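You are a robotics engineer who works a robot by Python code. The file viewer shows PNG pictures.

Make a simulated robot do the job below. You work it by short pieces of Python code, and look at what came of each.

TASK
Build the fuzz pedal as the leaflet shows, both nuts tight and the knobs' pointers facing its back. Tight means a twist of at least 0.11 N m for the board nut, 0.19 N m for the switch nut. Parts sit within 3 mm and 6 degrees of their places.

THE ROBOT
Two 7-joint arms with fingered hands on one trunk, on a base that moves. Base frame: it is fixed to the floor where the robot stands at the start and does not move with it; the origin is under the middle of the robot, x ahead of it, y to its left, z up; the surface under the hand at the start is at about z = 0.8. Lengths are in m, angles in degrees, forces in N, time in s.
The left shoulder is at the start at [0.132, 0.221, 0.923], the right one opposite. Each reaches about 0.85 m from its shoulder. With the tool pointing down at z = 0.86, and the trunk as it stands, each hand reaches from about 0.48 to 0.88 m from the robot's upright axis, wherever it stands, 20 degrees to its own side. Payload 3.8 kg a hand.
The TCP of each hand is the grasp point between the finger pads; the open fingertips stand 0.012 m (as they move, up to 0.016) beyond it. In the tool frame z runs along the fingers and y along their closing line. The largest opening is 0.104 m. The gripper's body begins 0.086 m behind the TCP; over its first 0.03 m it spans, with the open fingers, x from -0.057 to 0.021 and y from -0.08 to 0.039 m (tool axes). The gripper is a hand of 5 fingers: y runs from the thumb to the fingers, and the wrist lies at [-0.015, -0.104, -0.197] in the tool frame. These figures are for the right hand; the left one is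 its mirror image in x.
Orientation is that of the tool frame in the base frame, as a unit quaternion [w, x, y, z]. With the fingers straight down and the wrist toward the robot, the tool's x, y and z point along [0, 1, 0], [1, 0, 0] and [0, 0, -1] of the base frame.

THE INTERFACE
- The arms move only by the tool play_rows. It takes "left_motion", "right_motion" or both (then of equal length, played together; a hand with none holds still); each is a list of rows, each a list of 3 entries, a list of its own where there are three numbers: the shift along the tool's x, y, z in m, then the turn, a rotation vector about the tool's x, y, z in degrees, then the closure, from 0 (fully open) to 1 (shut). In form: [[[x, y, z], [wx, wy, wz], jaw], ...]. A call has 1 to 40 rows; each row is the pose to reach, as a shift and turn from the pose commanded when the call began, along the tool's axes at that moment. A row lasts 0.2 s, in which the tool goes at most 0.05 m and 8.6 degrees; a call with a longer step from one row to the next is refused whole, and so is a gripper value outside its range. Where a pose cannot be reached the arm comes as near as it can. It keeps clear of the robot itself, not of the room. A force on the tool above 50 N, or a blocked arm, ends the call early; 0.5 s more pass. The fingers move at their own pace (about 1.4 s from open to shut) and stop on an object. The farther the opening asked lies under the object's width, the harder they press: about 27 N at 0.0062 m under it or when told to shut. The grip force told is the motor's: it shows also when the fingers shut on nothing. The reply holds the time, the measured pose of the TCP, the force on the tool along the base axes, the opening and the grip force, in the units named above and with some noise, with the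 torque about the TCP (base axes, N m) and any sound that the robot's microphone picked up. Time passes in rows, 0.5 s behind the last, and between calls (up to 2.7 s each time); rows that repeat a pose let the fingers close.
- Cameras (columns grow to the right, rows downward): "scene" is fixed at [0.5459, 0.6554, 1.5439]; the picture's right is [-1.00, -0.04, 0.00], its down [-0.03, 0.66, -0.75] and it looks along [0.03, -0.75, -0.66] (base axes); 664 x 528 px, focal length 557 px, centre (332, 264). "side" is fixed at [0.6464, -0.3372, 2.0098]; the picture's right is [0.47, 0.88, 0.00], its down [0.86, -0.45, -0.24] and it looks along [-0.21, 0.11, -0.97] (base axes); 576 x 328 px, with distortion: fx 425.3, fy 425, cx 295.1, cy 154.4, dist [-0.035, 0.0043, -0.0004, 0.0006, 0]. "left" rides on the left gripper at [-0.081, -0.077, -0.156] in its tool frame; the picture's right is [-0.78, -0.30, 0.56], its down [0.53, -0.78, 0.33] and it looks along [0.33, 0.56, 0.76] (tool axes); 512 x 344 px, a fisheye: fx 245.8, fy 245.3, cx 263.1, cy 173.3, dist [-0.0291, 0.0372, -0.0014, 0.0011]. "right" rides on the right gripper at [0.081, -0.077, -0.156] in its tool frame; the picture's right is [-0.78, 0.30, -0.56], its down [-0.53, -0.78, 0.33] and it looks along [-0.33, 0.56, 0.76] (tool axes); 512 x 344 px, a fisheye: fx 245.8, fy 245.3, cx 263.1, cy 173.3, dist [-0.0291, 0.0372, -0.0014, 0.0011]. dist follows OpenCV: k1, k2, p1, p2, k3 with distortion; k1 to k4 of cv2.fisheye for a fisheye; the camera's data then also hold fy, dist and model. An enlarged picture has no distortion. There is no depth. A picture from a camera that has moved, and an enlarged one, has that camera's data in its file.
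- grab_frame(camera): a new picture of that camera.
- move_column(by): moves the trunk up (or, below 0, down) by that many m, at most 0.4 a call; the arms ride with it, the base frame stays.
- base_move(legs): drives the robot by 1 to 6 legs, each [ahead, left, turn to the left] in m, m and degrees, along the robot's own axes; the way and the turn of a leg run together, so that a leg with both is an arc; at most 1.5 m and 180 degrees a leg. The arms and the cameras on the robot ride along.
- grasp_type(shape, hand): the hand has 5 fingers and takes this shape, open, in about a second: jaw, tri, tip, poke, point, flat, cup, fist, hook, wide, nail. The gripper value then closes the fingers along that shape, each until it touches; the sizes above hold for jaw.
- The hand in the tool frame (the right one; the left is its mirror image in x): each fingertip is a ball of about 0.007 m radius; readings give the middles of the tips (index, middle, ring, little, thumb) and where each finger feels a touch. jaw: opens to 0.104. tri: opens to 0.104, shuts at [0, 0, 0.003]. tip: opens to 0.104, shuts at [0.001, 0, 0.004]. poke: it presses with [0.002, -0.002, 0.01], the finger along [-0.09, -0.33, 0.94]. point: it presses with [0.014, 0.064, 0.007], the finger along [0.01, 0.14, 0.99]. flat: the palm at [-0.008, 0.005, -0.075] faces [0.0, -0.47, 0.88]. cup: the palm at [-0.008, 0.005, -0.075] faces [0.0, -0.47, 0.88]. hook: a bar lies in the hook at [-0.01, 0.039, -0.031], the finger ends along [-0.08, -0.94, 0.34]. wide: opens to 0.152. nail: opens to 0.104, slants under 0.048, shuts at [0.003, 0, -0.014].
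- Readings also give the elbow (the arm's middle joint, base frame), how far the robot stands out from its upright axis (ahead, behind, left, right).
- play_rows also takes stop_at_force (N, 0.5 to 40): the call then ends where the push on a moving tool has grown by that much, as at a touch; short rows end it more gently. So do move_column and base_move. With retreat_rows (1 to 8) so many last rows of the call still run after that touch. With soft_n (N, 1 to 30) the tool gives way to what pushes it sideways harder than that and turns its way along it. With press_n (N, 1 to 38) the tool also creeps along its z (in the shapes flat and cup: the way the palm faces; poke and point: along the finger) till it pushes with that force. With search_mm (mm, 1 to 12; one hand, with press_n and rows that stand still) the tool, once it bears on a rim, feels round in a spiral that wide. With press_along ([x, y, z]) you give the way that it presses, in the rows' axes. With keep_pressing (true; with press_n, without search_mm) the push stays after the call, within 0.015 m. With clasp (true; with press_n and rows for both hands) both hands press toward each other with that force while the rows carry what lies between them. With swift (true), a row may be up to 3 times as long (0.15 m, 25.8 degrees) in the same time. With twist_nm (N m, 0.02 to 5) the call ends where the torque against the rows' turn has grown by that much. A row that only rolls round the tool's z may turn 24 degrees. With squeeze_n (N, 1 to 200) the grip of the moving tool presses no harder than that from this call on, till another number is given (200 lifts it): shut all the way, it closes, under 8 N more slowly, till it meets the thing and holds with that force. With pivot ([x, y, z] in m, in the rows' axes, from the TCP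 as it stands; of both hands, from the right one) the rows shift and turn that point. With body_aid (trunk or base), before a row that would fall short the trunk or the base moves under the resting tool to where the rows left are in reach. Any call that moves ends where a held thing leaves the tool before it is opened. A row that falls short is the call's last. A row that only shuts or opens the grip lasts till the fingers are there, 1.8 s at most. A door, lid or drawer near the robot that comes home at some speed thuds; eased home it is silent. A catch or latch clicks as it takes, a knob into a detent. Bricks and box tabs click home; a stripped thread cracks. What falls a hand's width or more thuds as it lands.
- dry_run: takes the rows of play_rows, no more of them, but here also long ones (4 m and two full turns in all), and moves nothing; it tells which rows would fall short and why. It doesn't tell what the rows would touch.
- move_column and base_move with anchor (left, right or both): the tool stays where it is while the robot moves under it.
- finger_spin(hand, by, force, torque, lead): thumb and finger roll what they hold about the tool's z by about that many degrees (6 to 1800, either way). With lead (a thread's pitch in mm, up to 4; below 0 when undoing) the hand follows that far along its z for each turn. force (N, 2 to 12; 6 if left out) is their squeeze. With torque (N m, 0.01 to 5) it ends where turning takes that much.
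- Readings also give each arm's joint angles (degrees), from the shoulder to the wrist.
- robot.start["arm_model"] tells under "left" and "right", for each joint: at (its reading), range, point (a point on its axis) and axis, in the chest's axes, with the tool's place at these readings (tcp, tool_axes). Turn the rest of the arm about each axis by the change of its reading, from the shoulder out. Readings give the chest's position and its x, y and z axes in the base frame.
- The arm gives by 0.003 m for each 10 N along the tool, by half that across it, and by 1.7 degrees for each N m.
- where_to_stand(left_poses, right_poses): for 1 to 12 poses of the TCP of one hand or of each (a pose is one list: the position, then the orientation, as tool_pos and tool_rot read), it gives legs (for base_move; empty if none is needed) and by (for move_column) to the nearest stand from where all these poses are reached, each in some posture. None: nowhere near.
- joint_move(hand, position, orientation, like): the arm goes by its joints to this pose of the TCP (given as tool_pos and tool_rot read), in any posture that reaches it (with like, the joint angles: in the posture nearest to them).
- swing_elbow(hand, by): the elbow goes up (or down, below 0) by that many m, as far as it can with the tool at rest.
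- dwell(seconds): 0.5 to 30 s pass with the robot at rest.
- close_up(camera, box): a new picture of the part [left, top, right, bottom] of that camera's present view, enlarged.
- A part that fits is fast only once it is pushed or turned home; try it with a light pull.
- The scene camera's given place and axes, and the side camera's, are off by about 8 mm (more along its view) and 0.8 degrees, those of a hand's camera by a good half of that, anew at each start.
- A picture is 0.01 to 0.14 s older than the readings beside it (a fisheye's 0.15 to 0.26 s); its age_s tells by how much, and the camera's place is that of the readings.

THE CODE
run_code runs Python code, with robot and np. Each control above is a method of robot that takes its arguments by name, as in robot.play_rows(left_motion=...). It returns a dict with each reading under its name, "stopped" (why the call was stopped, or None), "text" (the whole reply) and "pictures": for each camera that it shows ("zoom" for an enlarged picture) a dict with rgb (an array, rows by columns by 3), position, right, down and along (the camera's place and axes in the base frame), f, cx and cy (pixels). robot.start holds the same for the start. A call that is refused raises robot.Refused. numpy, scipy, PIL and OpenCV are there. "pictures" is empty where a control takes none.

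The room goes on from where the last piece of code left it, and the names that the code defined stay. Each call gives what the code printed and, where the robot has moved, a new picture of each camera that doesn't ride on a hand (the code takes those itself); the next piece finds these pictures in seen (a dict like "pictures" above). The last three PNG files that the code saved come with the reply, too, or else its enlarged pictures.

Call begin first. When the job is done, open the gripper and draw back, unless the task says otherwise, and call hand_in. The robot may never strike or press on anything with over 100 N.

Request:
begin()

```text
The code runs in /workdir/runs/start0.
t: 0.0
left_tool_pos: [0.4118, 0.2109, 1.1113]
left_tool_rot: [0.0, 0.707, 0.707, 0.001]
left_ft_force: [0.7, 0.4, 0.5]
left_ft_torque: [0.02, -0.02, -0.01]
left_opening: 0.1037
left_gripper_force: 0.1
left_shape: jaw
left_fingertips: [[-0.0062, 0.0578, 0.0038], [0.0114, 0.0591, 0.004], [0.0281, 0.0598, 0.0002], [0.043, 0.0575, -0.0194], [0.0001, -0.0592, 0.0018]]
left_joint angles: [166.5, 53.3, -73.6, 104.6, 106.0, -114.7, 55.5]
left_elbow: [0.2498, 0.4409, 1.0821]
right_tool_pos: [0.528, -0.2483, 1.0396]
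right_tool_rot: [0.002, 0.708, 0.707, -0.001]
right_ft_force: [-0.2, -0.1, 0.6]
right_ft_torque: [0.02, 0.02, -0.02]
right_opening: 0.1037
right_gripper_force: 0.0
right_shape: jaw
right_fingertips: [[0.0065, 0.0586, 0.0035], [-0.0106, 0.0592, 0.004], [-0.0279, 0.059, -0.0007], [-0.0428, 0.0568, -0.0182], [-0.0001, -0.0589, 0.0022]]
right_joint angles: [126.1, 55.6, -46.2, 103.3, -99.8, 113.6, -139.5]
right_elbow: [0.3079, -0.4532, 0.9746]
trunk travel left (down, up): [-0.04, 0.417]
robot x, y, heading: [-0.0004, -0.0025, 0.2]
stands out: [0.604, 0.32, 0.527, 0.515]
chest position: [0.0898, 0.013, 0.9424]
chest axes: [[0.904, -0.0059, -0.4274], [0.0, 0.9999, -0.0137], [0.4275, 0.0124, 0.9039]]
at 0 s; pictures: scene, side
```

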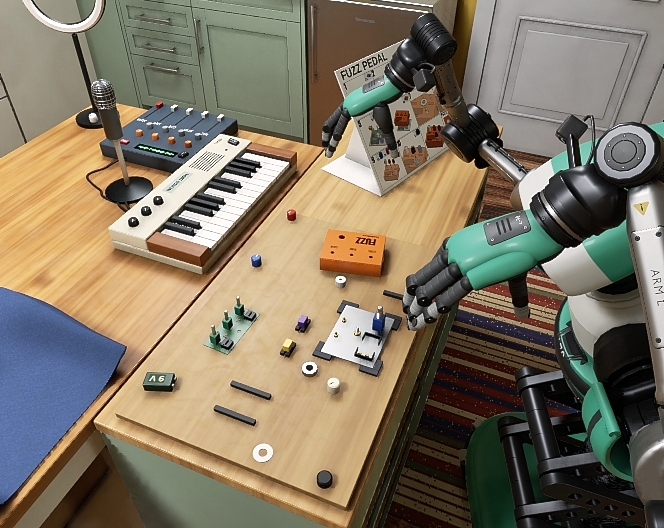

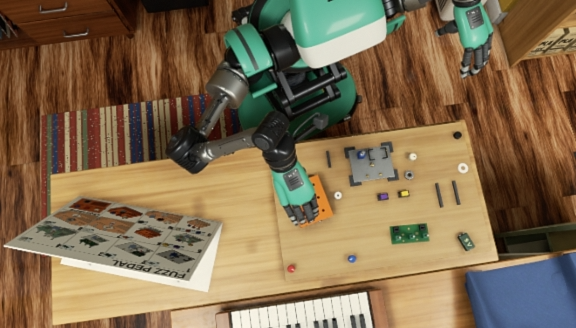

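```python
import numpy as np, cv2, time
from PIL import Image
print(robot.start.keys())
print(robot.start['arm_model'])
def save(p,name):
    Image.fromarray(p['rgb']).save(name)
r=robot.close_up(camera='side',box=[0,170,240,310]); save(r['pictures']['zoom'],'a.png'); print(r['text'])
r=robot.close_up(camera='scene',box=[315,30,465,200]); save(r['pictures']['zoom'],'b.png')
r=robot.close_up(camera='scene',box=[120,190,440,510]); save(r['pictures']['zoom'],'c.png')
print({k:(v if k!='rgb' else v.shape) for k,v in r['pictures']['zoom'].items()})
```

```text
dict_keys(['stopped', 'text', 't', 'left_tool_pos', 'left_tool_rot', 'left_ft_force', 'left_ft_torque', 'left_opening', 'left_gripper_force', 'left_shape', 'left_fingertips', 'left_joint angles', 'left_elbow', 'right_tool_pos', 'right_tool_rot', 'right_ft_force', 'right_ft_torque', 'right_opening', 'right_gripper_force', 'right_shape', 'right_fingertips', 'right_joint angles', 'right_elbow', 'trunk travel left (down, up)', 'robot x, y, heading', 'stands out', 'chest position', 'chest axes', 'pictures', 'arm_model'])
{'left': {'at': [166.46, 53.3, -73.6, 104.61, 105.96, -114.67, 55.48], 'range': [[-66.0, 170.0], [-23.0, 147.0], [-147.0, 147.0], [2.0, 144.0], [-164.0, 164.0], [-115.0, 115.0], [-172.0, 172.0]], 'point': [[0.0465, 0.1394, 0.0026], [0.0461, 0.2084, 0.0035], [0.0583, 0.2781, 0.0552], [0.0843, 0.4234, 0.1996], [0.0754, 0.3615, 0.2889], [0.0492, 0.1908, 0.43], [0.0977, 0.192, 0.4041]], 'axis': [[0.0059, -0.9999, -0.0124], [-0.9704, -0.0087, 0.2413], [-0.1396, -0.7954, -0.5898], [0.9866, -0.1628, -0.0139], [0.1174, 0.7656, -0.6325], [-0.3805, -0.5536, -0.7407], [-0.8826, -0.0218, 0.4697]], 'slides': [False, False, False, False, False, False, False], 'tcp': [0.2273, 0.1811, 0.2949], 'tool_axes': [[-0.0119, 0.9996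, 0.024], [0.9065, 0.0007, 0.4222], [0.422, 0.0268, -0.9062]]}, 'right': {'at': [126.12, 55.62, -46.17, 103.33, -99.83, 113.58, -139.52], 'range': [[-66.0, 170.0], [-23.0, 147.0], [-147.0, 147.0], [2.0, 144.0], [-164.0, 164.0], [-115.0, 115.0], [-172.0, 172.0]], 'point': [[0.0483, -0.1647, -0.0011], [0.0487, -0.2337, -0.002], [0.0893, -0.3061, 0.026], [0.1863, -0.4634, 0.1182], [0.1968, -0.424, 0.2194], [0.1898, -0.2954, 0.4015], [0.2383, -0.2944, 0.3757]], 'axis': [[0.0059, -0.9999, -0.0124], [0.5833, 0.0135, -0.8122], [0.4635, -0.8267, 0.3191], [-0.8827, -0.3993, 0.2476], [-0.0317, 0.5764, 0.8166], [-0.3111, 0.7707, -0.5561], [0.8832, 0.0184, -0.4686]], 'slides': [False, False, False, False, False, False, False], 'tcp': [0.3677, -0.2758, 0.2674], 'tool_axes': [[-0.0089, 0.9997, 0.0226], [0.906, -0.0015, 0.4233], [0.4232, 0.0242, -0.9057]]}}
2.27 times; it has an f, cx and cy of its own
{'position': array([0.5459, 0.6554, 1.5439]), 'right': array([-0.9993, -0.0385,  0.    ]), 'down': array([-0.0255,  0.661 , -0.7499]), 'along': array([ 0.0289, -0.7494, -0.6615]), 'f': 919.7, 'cx': 417.8, 'cy': 122.1, 'age_s': 0.048, 'rgb': (528, 664, 3)}
at 0 s; pictures: a.png, b.png, c.png
```

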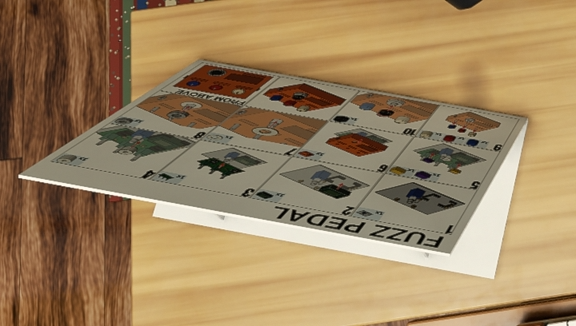

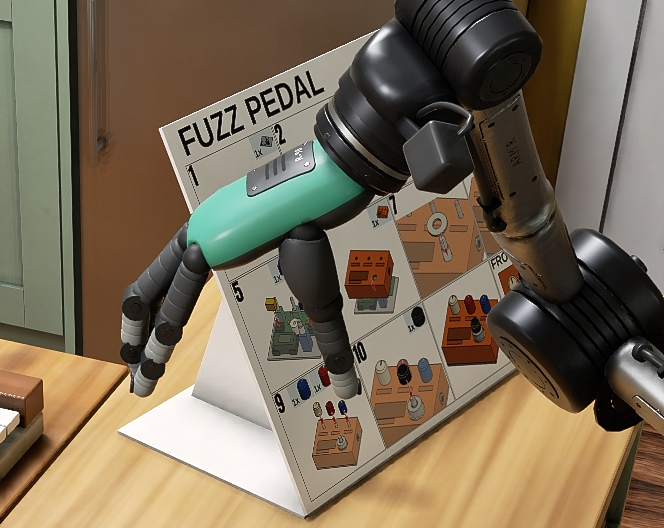

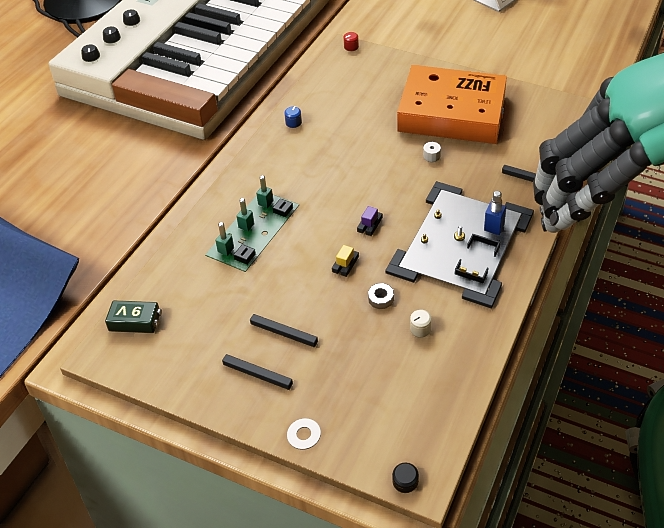

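```python
r=robot.grab_frame(camera='right'); save(r['pictures']['right'],'a.png'); print({k:(v if k!='rgb' else v.shape) for k,v in r['pictures']['right'].items()})
r=robot.grab_frame(camera='left'); save(r['pictures']['left'],'b.png')
r=robot.close_up(camera='side',box=[270,110,500,290]); save(r['pictures']['zoom'],'c.png')
print({k:(v if k!='rgb' else v.shape) for k,v in r['pictures']['zoom'].items()})
print({k:(v if k!='rgb' else v.shape) for k,v in robot.start['pictures']['side'].items()})
```

```text
{'position': array([ 0.4494, -0.1645,  1.1961]), 'right': array([ 0.2921, -0.7752,  0.5601]), 'down': array([-0.7777, -0.5335, -0.3327]), 'along': array([ 0.5568, -0.3384, -0.7586]), 'f': 245.8, 'cx': 263.1, 'cy': 173.3, 'fy': 245.3, 'dist': array([-0.0291,  0.0372, -0.0014,  0.0011]), 'model': 'fisheye', 'age_s': 0.22, 'rgb': (344, 512, 3)}
{'position': array([ 0.6464, -0.3372,  2.0098]), 'right': array([0.4664, 0.8846, 0.    ]), 'down': array([ 0.8582, -0.4525, -0.2423]), 'along': array([-0.2144,  0.113 , -0.9702]), 'f': 763.0, 'cx': 124.8, 'cy': 80.1, 'age_s': 0.022, 'rgb': (326, 576, 3)}
{'position': array([ 0.6464, -0.3372,  2.0098]), 'right': array([0.4664, 0.8846, 0.    ]), 'down': array([ 0.8582, -0.4525, -0.2423]), 'along': array([-0.2144,  0.113 , -0.9702]), 'f': 425.3, 'cx': 295.1, 'cy': 154.4, 'fy': 425.0, 'dist': array([-0.035 ,  0.0043, -0.0004,  0.0006,  0.    ]), 'model': 'radial', 'age_s': 0.022, 'rgb': (328, 576, 3)}
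at 0 s; pictures: a.png, b.png, c.png
```

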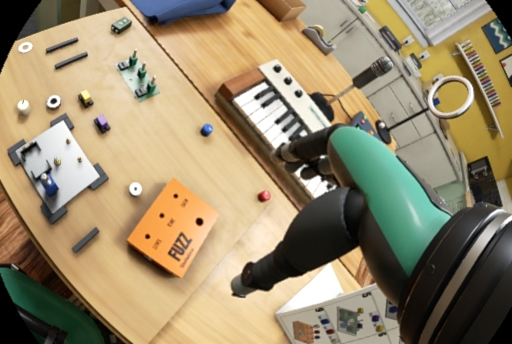

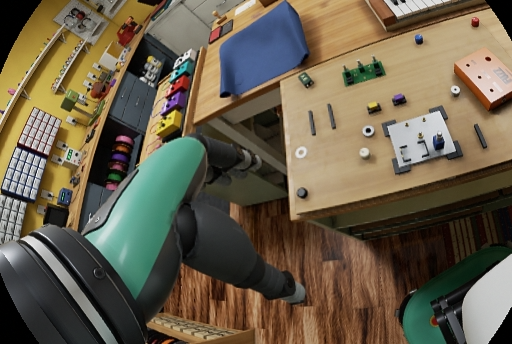

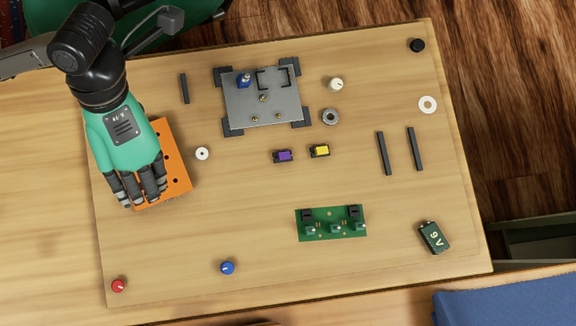

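```python
from scipy.spatial.transform import Rotation as Rot, Slerp
np.set_printoptions(precision=4,suppress=True,linewidth=150)
def ray(p,u,v):
    m=p.get('model')
    fx=p['f']; fy=p.get('fy',fx)
    if m=='fisheye':
        K=np.array([[fx,0,p['cx']],[0,fy,p['cy']],[0,0,1.]])
        xd=(u-p['cx'])/fx; yd=(v-p['cy'])/fy; td=np.hypot(xd,yd); k=p['dist']; t=td
        for i in range(20):
            f=t*(1+k[0]*t**2+k[1]*t**4+k[2]*t**6+k[3]*t**8)-td
            df=1+3*k[0]*t**2+5*k[1]*t**4+7*k[2]*t**6+9*k[3]*t**8
            t-=f/df
        s=np.sin(t)/max(td,1e-9); d=np.array([xd*s,yd*s,np.cos(t)])
    elif m=='radial':
        K=np.array([[fx,0,p['cx']],[0,fy,p['cy']],[0,0,1.]])
        q=cv2.undistortPoints(np.array([[[u,v]]],float),K,np.array(p['dist']))[0,0]
        d=np.array([q[0],q[1],1.])
    else:
        d=np.array([(u-p['cx'])/fx,(v-p['cy'])/fy,1.])
    w=d[0]*np.array(p['right'])+d[1]*np.array(p['down'])+d[2]*np.array(p['along'])
    return np.array(p['position']),w/np.linalg.norm(w)
def onz(p,u,v,z):
    o,d=ray(p,u,v); return o+d*(z-o[2])/d[2]
def tri(obs):
    A=np.zeros((3,3));b=np.zeros(3);rs=[ray(*o) for o in obs]
    for o,d in rs:
        M=np.eye(3)-np.outer(d,d);A+=M;b+=M@o
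    x=np.linalg.solve(A,b)
    return x,[round(float(np.linalg.norm(np.cross(x-o,d))),4) for o,d in rs]
def proj(p,X):
    d=np.array(X)-p['position']; c=np.array([d@p['right'],d@p['down'],d@p['along']])
    fx=p['f']; fy=p.get('fy',fx); m=p.get('model')
    if m=='fisheye':
        r=np.hypot(c[0],c[1]); t=np.arctan2(r,c[2]); k=p['dist']
        td=t*(1+k[0]*t**2+k[1]*t**4+k[2]*t**6+k[3]*t**8)
        return np.array([p['cx']+fx*td*c[0]/r,p['cy']+fy*td*c[1]/r])
    x,y=c[:2]/c[2]
    if m=='radial':
        k1,k2,p1,p2,k3=p['dist']; r2=x*x+y*y; s=1+k1*r2+k2*r2*r2+k3*r2**3
        x,y=x*s+2*p1*x*y+p2*(r2+2*x*x),y*s+p1*(r2+2*y*y)+2*p2*x*y
    return np.array([p['cx']+fx*x,p['cy']+fy*y])
S0=robot.start['pictures']['scene']; D0=robot.start['pictures']['side']
for n,a,b in [('red',(291,214),(291,268)),('blue',(256,260),(352,259)),('white',(334,384),(413,156)),('black',(324,478),(457,135)),('washer',(262,452),(463,168)),('nut',(309,368),(409,175)),('bnut',(340,280),(338,195)),('bat',(159,379),(465,241)),('leaf TL',(333,69),(219,253)),('leaf BL',(383,194),(222,223))]:
    print(n,tri([(S0,*a),(D0,*b)]))
print(onz(D0,222,223,0.8),onz(D0,77,196,0.8),onz(S0,383,194,0.8))
```

```text
red (array([ 0.6683, -0.3559,  0.7989]), [0.0089, 0.0089])
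blue (array([ 0.7251, -0.1949,  0.7994]), [0.0083, 0.0083])
white (array([0.5544, 0.1073, 0.8028]), [0.0094, 0.0094])
black (array([0.5616, 0.2626, 0.7931]), [0.0109, 0.0109])
washer (array([0.655 , 0.2247, 0.7911]), [0.0109, 0.0109])
nut (array([0.5973, 0.0703, 0.7946]), [0.0098, 0.0098])
bnut (array([ 0.5518, -0.1428,  0.7995]), [0.0093, 0.0093])
bat (array([0.835 , 0.1105, 0.8051]), [0.0126, 0.0126])
leaf TL (array([ 0.5727, -0.4717,  1.0872]), [0.0147, 0.0147])
leaf BL (array([ 0.461 , -0.4744,  0.778 ]), [0.0048, 0.0048])
[ 0.4595 -0.4722  0.8   ] [ 0.1948 -0.812   0.8   ] [ 0.4681 -0.4407  0.8   ]
at 0 s; pictures: none, as the robot has not moved
```

```python
ST={'r':robot.start}
JAW={'left':0.0,'right':0.0}
def upd(r):
    if 'left_tool_pos' in r: ST['r']=r
    return r
def q2R(q): return Rot.from_quat([q[1],q[2],q[3],q[0]]).as_matrix()
def R2q(R):
    q=Rot.from_matrix(R).as_quat(); return [float(q[3]),float(q[0]),float(q[1]),float(q[2])]
def pose(h):
    r=ST['r']; return np.array(r[h+'_tool_pos']),q2R(r[h+'_tool_rot'])
RD=np.array([[0,1,0],[1,0,0],[0,0,-1.]]).T
def Rz(a): return Rot.from_euler('z',a,degrees=True).as_matrix()
def Rx(a): return Rot.from_euler('x',a,degrees=True).as_matrix()
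def Ry(a): return Rot.from_euler('y',a,degrees=True).as_matrix()
def down(yaw): return Rz(yaw)@RD
def brief(r,h):
    p,R=np.array(r[h+'_tool_pos']),q2R(r[h+'_tool_rot'])
    yaw=np.degrees(np.arctan2(R[1,1],R[0,1]))
    print(f"t={r['t']} {h} p={p} yaw={yaw:.1f} z_ax={R[:,2].round(3)} F={r[h+'_ft_force']} T={r[h+'_ft_torque']} open={r[h+'_opening']} grip={r[h+'_gripper_force']} stopped={r['stopped']}")
r=upd(robot.base_move(legs=[[-0.3,0,0]])); print(r['text'])
r=robot.close_up(camera='scene',box=[320,35,470,200]); save(r['pictures']['zoom'],'a.png'); LZ=r['pictures']['zoom']
r=robot.grab_frame(camera='right'); save(r['pictures']['right'],'b.png')
```

```text
t: 2.4
left_tool_pos: [0.1105, 0.2097, 1.1126]
left_tool_rot: [0.002, 0.708, 0.706, 0.0]
left_ft_force: [-0.7, 0.1, 0.4]
left_ft_torque: [0.01, 0.01, 0.0]
left_opening: 0.1037
left_gripper_force: 0.0
left_shape: jaw
left_fingertips: [[-0.0062, 0.0578, 0.0038], [0.0114, 0.0591, 0.004], [0.0281, 0.0598, 0.0002], [0.043, 0.0575, -0.0194], [0.0001, -0.0592, 0.0018]]
left_joint angles: [166.5, 53.4, -73.5, 104.8, 106.0, -114.6, 55.6]
left_elbow: [-0.0483, 0.4366, 1.0812]
right_tool_pos: [0.2259, -0.249, 1.0395]
right_tool_rot: [0.004, 0.709, 0.705, 0.0]
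right_ft_force: [0.0, -0.2, -0.2]
right_ft_torque: [0.01, 0.03, 0.02]
right_opening: 0.1037
right_gripper_force: 0.1
right_shape: jaw
right_fingertips: [[0.0065, 0.0586, 0.0035], [-0.0106, 0.0592, 0.004], [-0.0279, 0.059, -0.0007], [-0.0428, 0.0568, -0.0182], [-0.0001, -0.0589, 0.0022]]
right_joint angles: [126.1, 55.7, -46.1, 103.4, -99.9, 113.6, -139.6]
right_elbow: [0.005, -0.4536, 0.9767]
trunk travel left (down, up): [-0.04, 0.416]
robot x, y, heading: [-0.3, 0.0028, -0.3]
stands out: [0.603, 0.341, 0.527, 0.516]
chest position: [-0.2124, 0.0127, 0.9428]
chest axes: [[0.9043, -0.0097, -0.4267], [0.0042, 0.9999, -0.0137], [0.4268, 0.0106, 0.9043]]
at 2 s; pictures: scene, side, a.png, b.png
```

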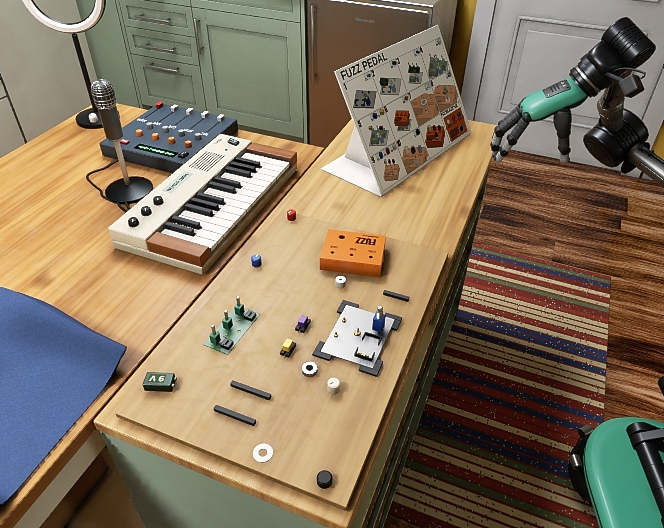

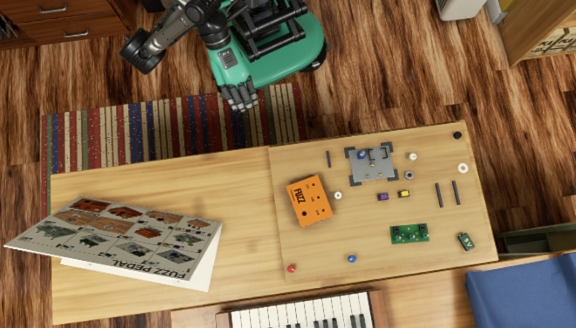

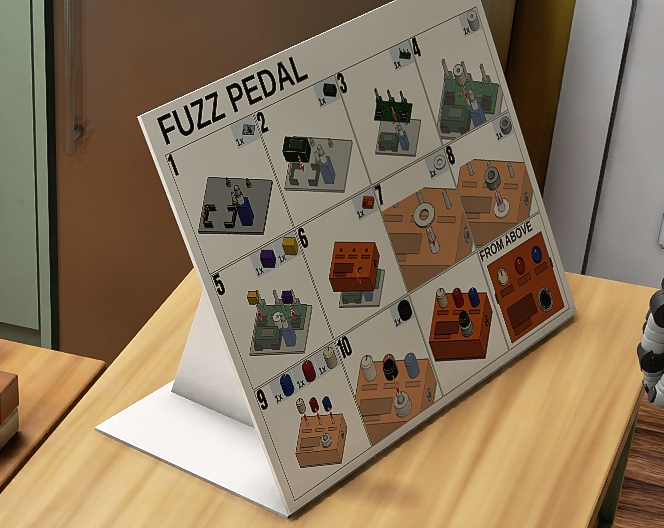

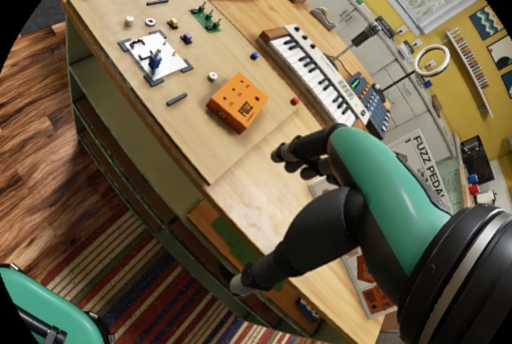

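```python
def mkrows(h,way,jaw=None,step=0.03,rstep=7.0,hold=0,start=None):
    """way: list of (pos,R) absolute; rows relative to present pose"""
    p0,R0=start if start is not None else pose(h)
    if jaw is None: jaw=JAW[h]
    rows=[];pp,Rp=p0,R0
    for (p,R) in way:
        p=np.array(p,float); R=Rp if R is None else R
        rv=Rot.from_matrix(Rp.T@R).as_rotvec()
        n=max(1,int(np.ceil(max(np.linalg.norm(p-pp)/step,np.degrees(np.linalg.norm(rv))/rstep))))
        for i in range(1,n+1):
            s=i/n; pi=pp+(p-pp)*s; Ri=Rp@Rot.from_rotvec(rv*s).as_matrix()
            rows.append([(R0.T@(pi-p0)).tolist(),np.degrees(Rot.from_matrix(R0.T@Ri).as_rotvec()).tolist(),float(jaw)])
        pp,Rp=p,R
    rows+= [rows[-1]]*hold
    return rows
def go(h,p,R=None,jaw=None,step=0.03,rstep=7.0,hold=0,via=(),quiet=False,**kw):
    rows=mkrows(h,list(via)+[(p,R)],jaw,step,rstep,hold)
    if jaw is not None: JAW[h]=jaw
    r=upd(robot.play_rows(**{h+'_motion':rows},**kw))
    if not quiet: brief(r,h)
    return r
def dry(h,p,R=None,via=()):
    rows=mkrows(h,list(via)+[(p,R)],None,0.1,20)
    r=robot.dry_run(**{h+'_motion':rows}); return r['text']
CAM={'right':np.array([0.081,-0.077,-0.156]),'left':np.array([-0.081,-0.077,-0.156])}
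for yaw in (-50,-70,-85):
    R=down(yaw)
    p=np.array([0.16,-0.45,1.0])
    print(yaw,p+R@CAM['right'],R@np.array([-0.33,0.56,0.76]),dry('right',p,R))
```

```text
-50 [ 0.1726 -0.3389  1.156 ] [ 0.1072 -0.6411 -0.76  ] right hand would fall short: row 3 (row 3: joint 1, 6 at its end (1 is at the shoulder); short by 0.036 m and 9.0 degrees; another posture of the arm reaches the last pose; with body_aid the robot looks for a place from which the rows are in reach)
right fingertips at the last pose, as now bent (base frame): [[0.202, -0.493, 0.995], [0.19, -0.505, 0.994], [0.177, -0.516, 0.998], [0.164, -0.524, 1.017], [0.122, -0.407, 0.996]]
-70 [ 0.2098 -0.3499  1.156 ] [-0.1186 -0.6391 -0.76  ] right hand would fall short: row 3, 4 (row 3: joint 1, 6 at its end (1 is at the shoulder); short by 0.034 m and 12.0 degrees; another posture of the arm reaches the last pose; with body_aid the robot looks for a place from which the rows are in reach)
right fingertips at the last pose, as now bent (base frame): [[0.186, -0.505, 0.995], [0.17, -0.512, 0.994], [0.154, -0.518, 0.998], [0.139, -0.521, 1.017], [0.14, -0.397, 0.996]]
-85 [ 0.234  -0.3662  1.156 ] [-0.2799 -0.5866 -0.76  ] right hand would fall short: row 3, 4, 5 (row 3: joint 1, 6 at its end (1 is at the shoulder); short by 0.022 m and 9.0 degrees; another posture of the arm reaches the last pose; with body_aid the robot looks for a place from which the rows are in reach)
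right fingertips at the last pose, as now bent (base frame): [[0.171, -0.51, 0.995], [0.154, -0.512, 0.994], [0.137, -0.514, 0.998], [0.122, -0.513, 1.017], [0.155, -0.394, 0.996]]
at 2 s; pictures: scene, side
```

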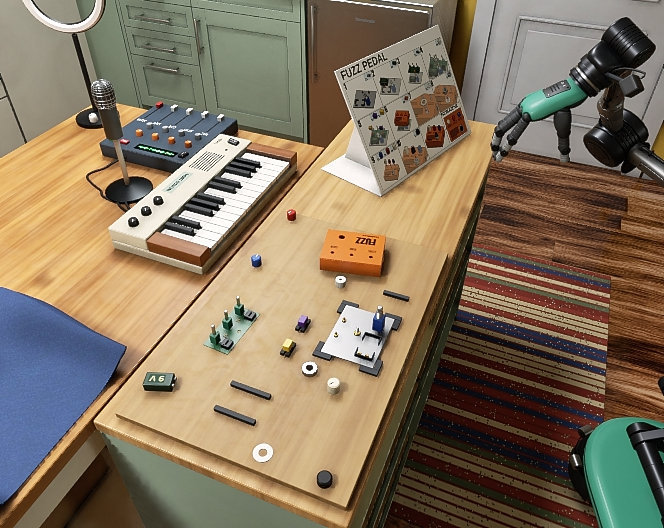

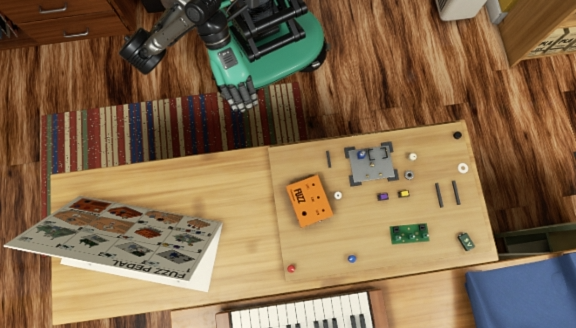

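```python
R=Rz(-45)@Ry(-45)@RD
cam=np.array([0.10,-0.38,1.10]); p=cam-R@CAM['right']
print(p,R[:,2]); t=dry('right',p,R); print(t)
```

```text
[ 0.1592 -0.5538  1.0441] [ 0.5    -0.5    -0.7071]
every row is in reach
right fingertips at the last pose, as now bent (base frame): [[0.194, -0.583, 1.081], [0.183, -0.596, 1.081], [0.169, -0.606, 1.084], [0.148, -0.606, 1.096], [0.131, -0.528, 0.999]]
at 2 s; pictures: scene, side
```

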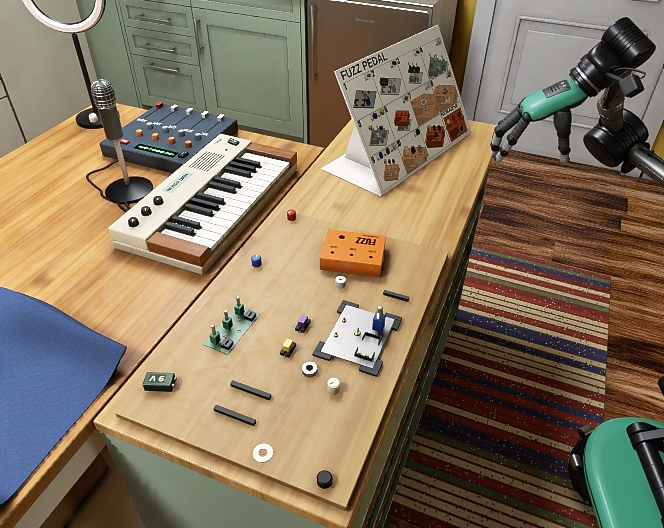

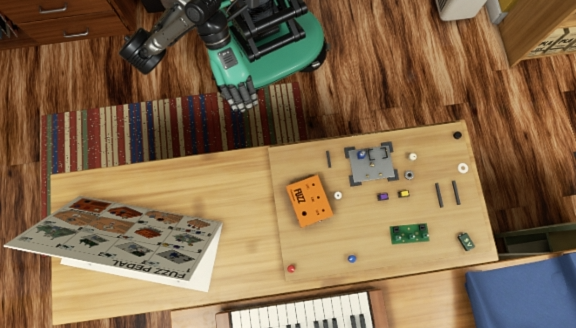

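```python
r=go('right',p,R)
r=robot.grab_frame(camera='right'); P=r['pictures']['right']; save(P,'a.png')
```

```text
t=5.8 right p=[ 0.1599 -0.5574  1.0435] yaw=-45.0 z_ax=[ 0.499 -0.499 -0.708] F=[-0.4, -0.2, 0.5] T=[0.02, -0.03, 0.0] open=0.1036 grip=0.1 stopped=None
at 6 s; pictures: scene, side, a.png
```

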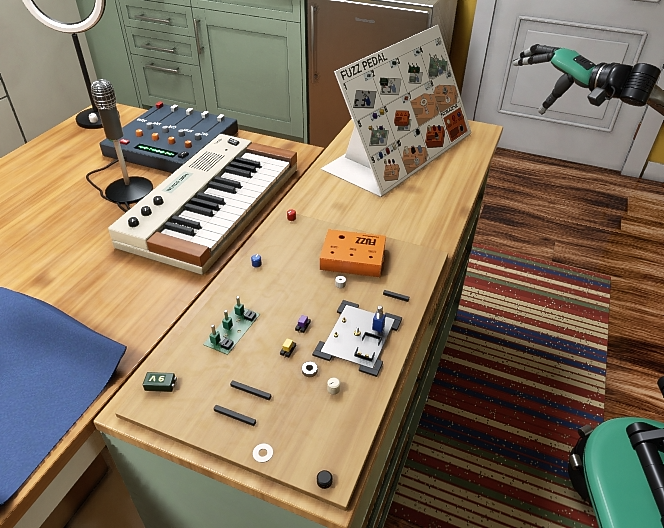

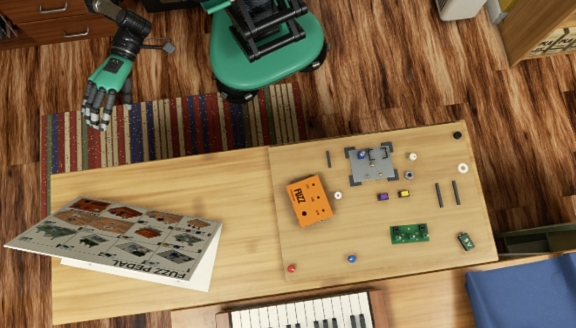

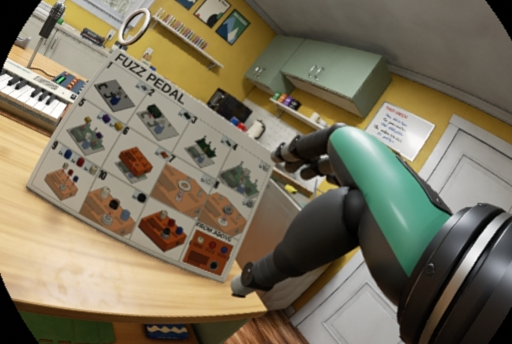

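```python
def projN(p,X):
    d=X-np.array(p['position']); c0=d@np.array(p['right']);c1=d@np.array(p['down']);c2=d@np.array(p['along'])
    fx=p['f']; fy=p.get('fy',fx); m=p.get('model')
    if m=='fisheye':
        r=np.hypot(c0,c1)+1e-12; t=np.arctan2(r,c2); k=p['dist']
        td=t*(1+k[0]*t**2+k[1]*t**4+k[2]*t**6+k[3]*t**8)
        return np.stack([p['cx']+fx*td*c0/r,p['cy']+fy*td*c1/r],-1)
    x,y=c0/c2,c1/c2
    if m=='radial':
        k1,k2,p1,p2,k3=p['dist']; r2=x*x+y*y; s=1+k1*r2+k2*r2*r2+k3*r2**3
        x,y=x*s+2*p1*x*y+p2*(r2+2*x*x),y*s+p1*(r2+2*y*y)+2*p2*x*y
    return np.stack([p['cx']+fx*x,p['cy']+fy*y],-1)
def rect(p,O,U,V,w,h):
    a,b=np.meshgrid((np.arange(w)+.5)/w,(np.arange(h)+.5)/h)
    X=O+a[...,None]*U+b[...,None]*V
    uv=projN(p,X).astype(np.float32)
    return cv2.remap(p['rgb'],uv[...,0],uv[...,1],cv2.INTER_CUBIC)
def zoom_at(cam,p,Xs,pad=2):
    uv=projN(p,np.array(Xs)); H,W=p['rgb'].shape[:2]
    b=[max(0,uv[:,0].min()-pad),max(0,uv[:,1].min()-pad),min(W,uv[:,0].max()+pad),min(H,uv[:,1].max()+pad)]
    return robot.close_up(camera=cam,box=[int(round(x)) for x in b])['pictures']['zoom']
S=seen['scene']
cs=[tri([(P,*a),(S,*b)]) for a,b in [((114,49),(334,70)),((271,151),(439,24)),((222,281),(471,135)),((26,187),(383,194))]]
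for c in cs: print(c)
C=np.array([c[0] for c in cs]); n=np.cross(C[1]-C[0],C[3]-C[0]); n/=np.linalg.norm(n); c0=C.mean(0)
def onpl(p,u,v):
    o,d=ray(p,u,v); return o+d*((c0-o)@n)/(d@n)
C=np.array([onpl(P,*a) for a in [(114,49),(271,151),(222,281),(26,187)]])
def bil(a,b): return (1-a)*(1-b)*C[0]+a*(1-b)*C[1]+a*b*C[2]+(1-a)*b*C[3]
def panel(i,j,sz=640):
    a0,a1=0.01+j*0.24,0.03+(j+1)*0.24; b0,b1=0.10+i*0.287,0.125+(i+1)*0.287
    Xs=[bil(a0,b0),bil(a1,b0),bil(a1,b1),bil(a0,b1)]
    z=zoom_at('right',P,Xs)
    return rect(z,Xs[0],Xs[1]-Xs[0],Xs[3]-Xs[0],sz,sz)
PAN={(i,j):panel(i,j) for i in range(3) for j in range(4)}
for i,nm in enumerate('abc'):
    Image.fromarray(np.vstack([np.hstack([PAN[i,0],PAN[i,1]]),np.hstack([PAN[i,2],PAN[i,3]])])).save(nm+'.png')
```

```text
(array([ 0.5876, -0.5498,  1.0561]), [0.0046, 0.0046])
(array([ 0.3284, -0.8246,  1.0675]), [0.0049, 0.0049])
(array([ 0.2148, -0.7836,  0.7945]), [0.0188, 0.0188])
(array([ 0.4707, -0.4641,  0.7934]), [0.0086, 0.0086])
at 6 s; pictures: a.png, b.png, c.png
```

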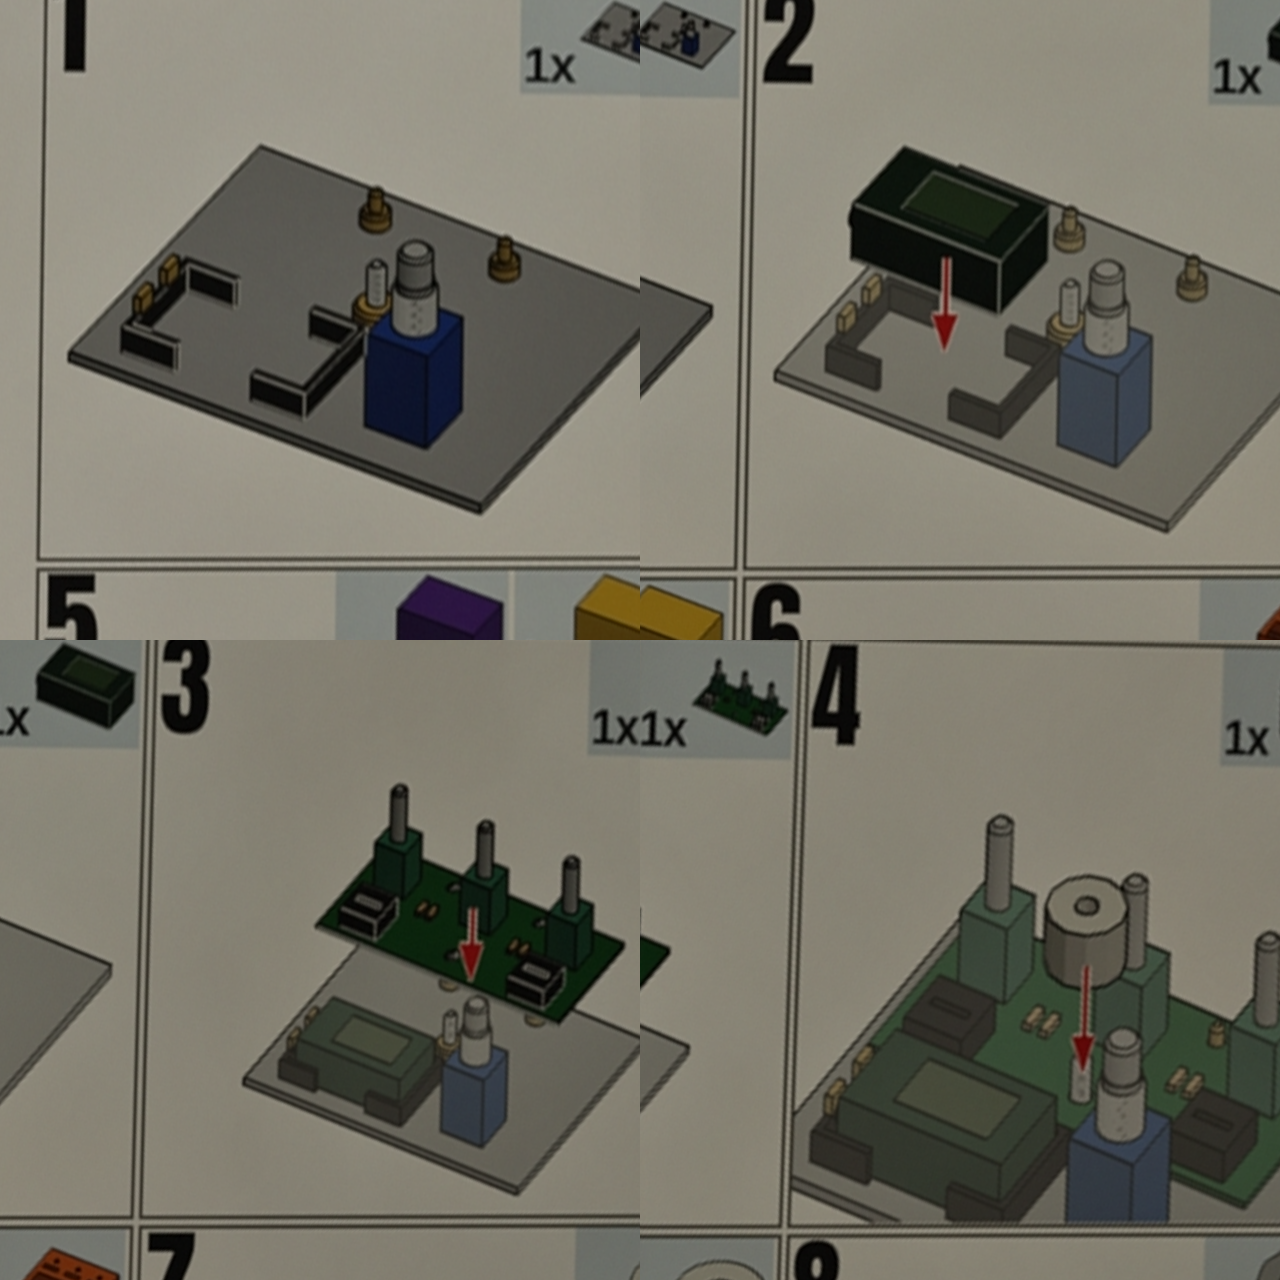

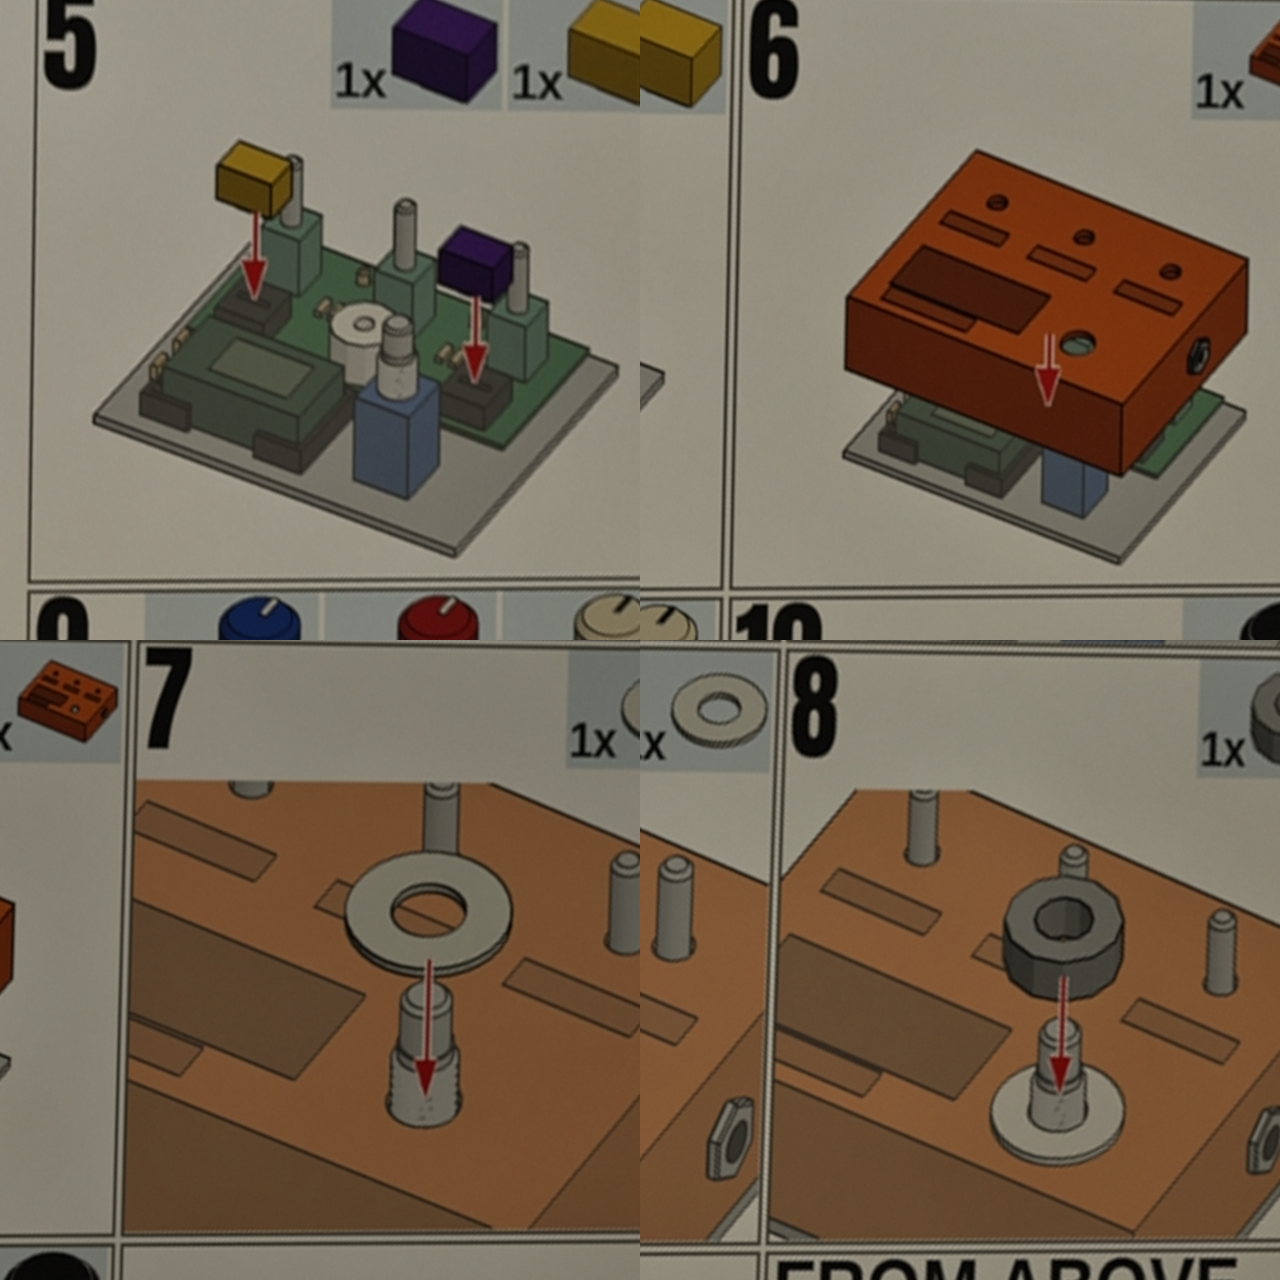

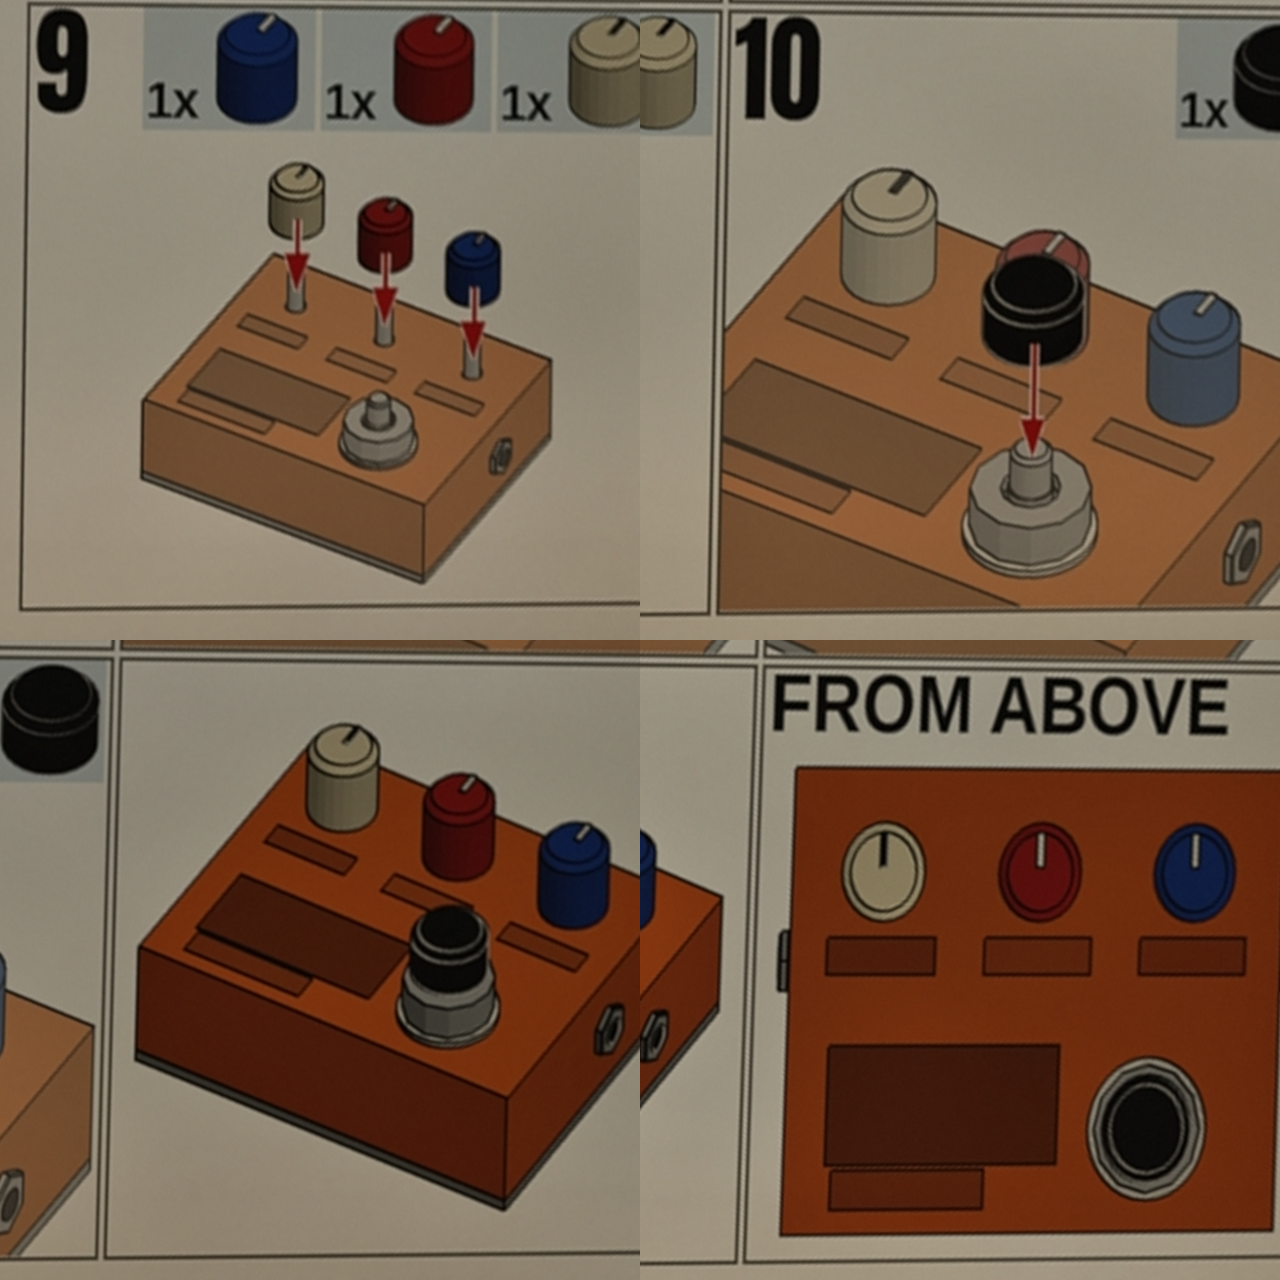

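```python
r=go('right',[0.226,-0.249,1.04],down(0))
r=upd(robot.move_column(by=0.15)); print(r['text'])
```

```text
t=8.5 right p=[ 0.2248 -0.2475  1.0394] yaw=0.0 z_ax=[ 0.003  0.    -1.   ] F=[-0.2, -1.1, 0.1] T=[0.03, 0.03, -0.01] open=0.1036 grip=0.1 stopped=None
t: 10.9
left_tool_pos: [0.1134, 0.2091, 1.2593]
left_tool_rot: [0.003, 0.708, 0.706, 0.0]
left_ft_force: [-0.1, 0.1, 0.4]
left_ft_torque: [-0.03, 0.01, 0.01]
left_opening: 0.1037
left_gripper_force: 0.1
left_shape: jaw
left_fingertips: [[-0.0062, 0.0578, 0.0038], [0.0114, 0.0591, 0.004], [0.0281, 0.0598, 0.0002], [0.043, 0.0575, -0.0194], [0.0001, -0.0592, 0.0018]]
left_joint angles: [131.1, 49.7, -60.8, 103.5, 91.1, -114.8, 52.6]
left_elbow: [-0.0617, 0.4259, 1.2196]
right_tool_pos: [0.2283, -0.2479, 1.1868]
right_tool_rot: [0.002, 0.707, 0.707, 0.0]
right_ft_force: [-0.1, 0.1, 0.5]
right_ft_torque: [0.01, 0.03, 0.0]
right_opening: 0.1036
right_gripper_force: 0.1
right_shape: jaw
right_fingertips: [[0.0065, 0.0586, 0.0035], [-0.0106, 0.0592, 0.004], [-0.0279, 0.059, -0.0007], [-0.0428, 0.0568, -0.0182], [-0.0001, -0.0589, 0.0022]]
right_joint angles: [111.4, 54.2, -56.8, 95.7, -103.7, 102.1, -144.1]
right_elbow: [-0.0541, -0.4455, 1.1579]
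trunk travel left (down, up): [-0.19, 0.266]
robot x, y, heading: [-0.3014, 0.0026, -0.2]
stands out: [0.605, 0.342, 0.521, 0.504]
chest position: [-0.2828, 0.0168, 1.1159]
chest axes: [[0.9835, -0.0067, -0.1807], [0.0043, 0.9999, -0.0137], [0.1808, 0.0127, 0.9834]]
at 11 s; pictures: scene, side
```

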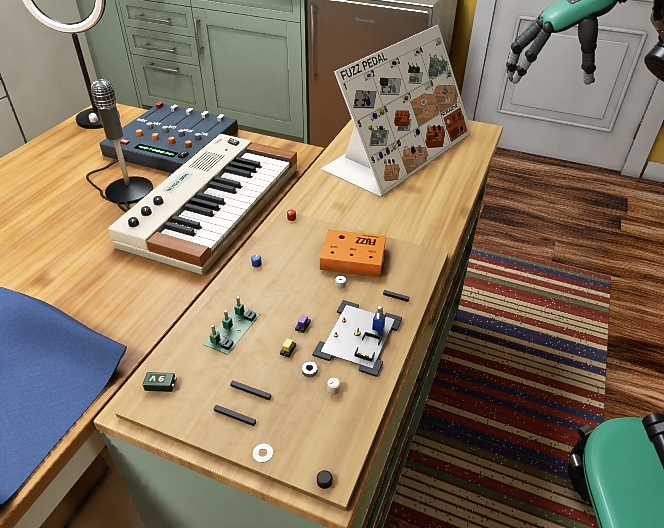

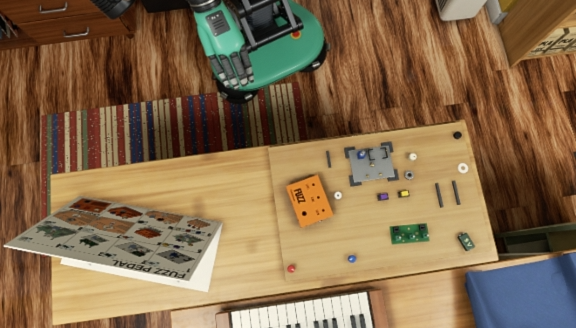

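```python
from scipy.optimize import least_squares
AM=robot.start['arm_model']
def fk(h,q,cp=None,cR=None,full=False):
    m=AM[h]; R=np.eye(3); t=np.zeros(3); pts=[]
    for i in range(7):
        a=np.array(m['axis'][i]); a=a/np.linalg.norm(a); pt=np.array(m['point'][i])
        pts.append(R@pt+t)
        Ri=Rot.from_rotvec(a*np.radians(q[i]-m['at'][i])).as_matrix()
        t=t+R@(pt-Ri@pt); R=R@Ri
    p=R@np.array(m['tcp'])+t; Rt=R@np.array(m['tool_axes']).T
    if cp is None: cp=np.array(ST['r']['chest position']); cR=np.array(ST['r']['chest axes']).T
    if full: return cp+cR@p,cR@Rt,[cp+cR@x for x in pts]
    return cp+cR@p,cR@Rt
for h in ('left','right'): print(fk(h,ST['r'][h+'_joint angles']),pose(h)[0])
def ik(h,p,R,q0,cp=None,cR=None,margin=0):
    rg=np.array(AM[h]['range']); lo,hi=rg[:,0]+margin,rg[:,1]-margin
    def f(q):
        pp,RR=fk(h,q,cp,cR)
        return np.r_[(pp-p)*1000,np.degrees(Rot.from_matrix(RR.T@R).as_rotvec())*3,(q-q0)*0.002]
    s=least_squares(f,np.clip(q0,lo+.1,hi-.1),bounds=(lo,hi),max_nfev=40)
    return s.x,np.linalg.norm(s.fun[:6])
trunks={'A':(np.array([0.0898,0.013,0.9424]),np.array(robot.start['chest axes']).T),'B':(np.array([0.018,0.014,1.116]),np.array(ST['r']['chest axes']).T)}
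q0=np.array([90,45,-50,90,-100,80,-120.])
for nm,(cp,cR) in trunks.items():
  for pt in [(0.55,-0.0,0.85),(0.62,0,0.85),(0.75,0.03,0.83),(0.67,-0.35,0.82),(0.55,0,0.95)]:
    out=[]
    for yaw in (-90,-60,-30,0,30,60,90,120):
        q,e=ik('right',np.array(pt),down(yaw),q0,cp,cR,3)
        out.append(f"{yaw}:{'ok' if e<2 else int(e)}")
    print(nm,pt,out,ik('right',np.array(pt),down(0),q0,cp,cR,3)[0].round())
```

```text
(array([0.1216, 0.1973, 1.2591]), array([[-0.0003,  1.    , -0.0016],
       [ 0.9999,  0.0003,  0.0087],
       [ 0.0087, -0.0015, -0.9999]])) [0.1134 0.2091 1.2593]
(array([ 0.2371, -0.2589,  1.1798]), array([[-0.0013,  1.    , -0.0027],
       [ 0.9999,  0.0013,  0.01  ],
       [ 0.01  , -0.0027, -0.9999]])) [ 0.2283 -0.2479  1.1868]
A (0.55, -0.0, 0.85) ['-90:ok', '-60:ok', '-30:ok', '0:ok', '30:ok', '60:ok', '90:82', '120:47'] [ 114.   25.  -67.  113. -122.  106. -104.]
A (0.62, 0, 0.85) ['-90:ok', '-60:ok', '-30:ok', '0:ok', '30:ok', '60:23', '90:101', '120:49'] [ 115.   22.  -68.   98. -124.   99. -114.]
A (0.75, 0.03, 0.83) ['-90:52', '-60:19', '-30:ok', '0:ok', '30:ok', '60:59', '90:126', '120:73'] [ 115.    3.  -67.   57. -132.   84. -132.]
A (0.67, -0.35, 0.82) ['-90:ok', '-60:ok', '-30:ok', '0:ok', '30:45', '60:120', '90:188', '120:98'] [ 100.   65.  -54.   94. -111.   78. -155.]
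A (0.55, 0, 0.95) ['-90:15', '-60:ok', '-30:ok', '0:ok', '30:ok', '60:3', '90:85', '120:163'] [ 125.   21.  -62.  102. -113.  111. -109.]
B (0.55, -0.0, 0.85) ['-90:ok', '-60:ok', '-30:ok', '0:ok', '30:ok', '60:12', '90:70', '120:65'] [  81.   26.  -79.  102. -142.   85. -107.]
B (0.62, 0, 0.85) ['-90:7', '-60:ok', '-30:ok', '0:ok', '30:ok', '60:32', '90:44', '120:65'] [  83.   20.  -77.   85. -140.   78. -116.]
B (0.75, 0.03, 0.83) ['-90:86', '-60:54', '-30:24', '0:6', '30:18', '60:73', '90:73', '120:108'] [  92.  -16.  -83.   11. -122.   50. -144.]
B (0.67, -0.35, 0.82) ['-90:ok', '-60:ok', '-30:ok', '0:ok', '30:44', '60:100', '90:59', '120:100'] [  78.   54.  -72.   75. -116.   52. -156.]
B (0.55, 0, 0.95) ['-90:ok', '-60:ok', '-30:ok', '0:ok', '30:ok', '60:18', '90:87', '120:59'] [  90.   25.  -73.  103. -132.   93. -110.]
at 11 s; pictures: none, as the robot has not moved
```

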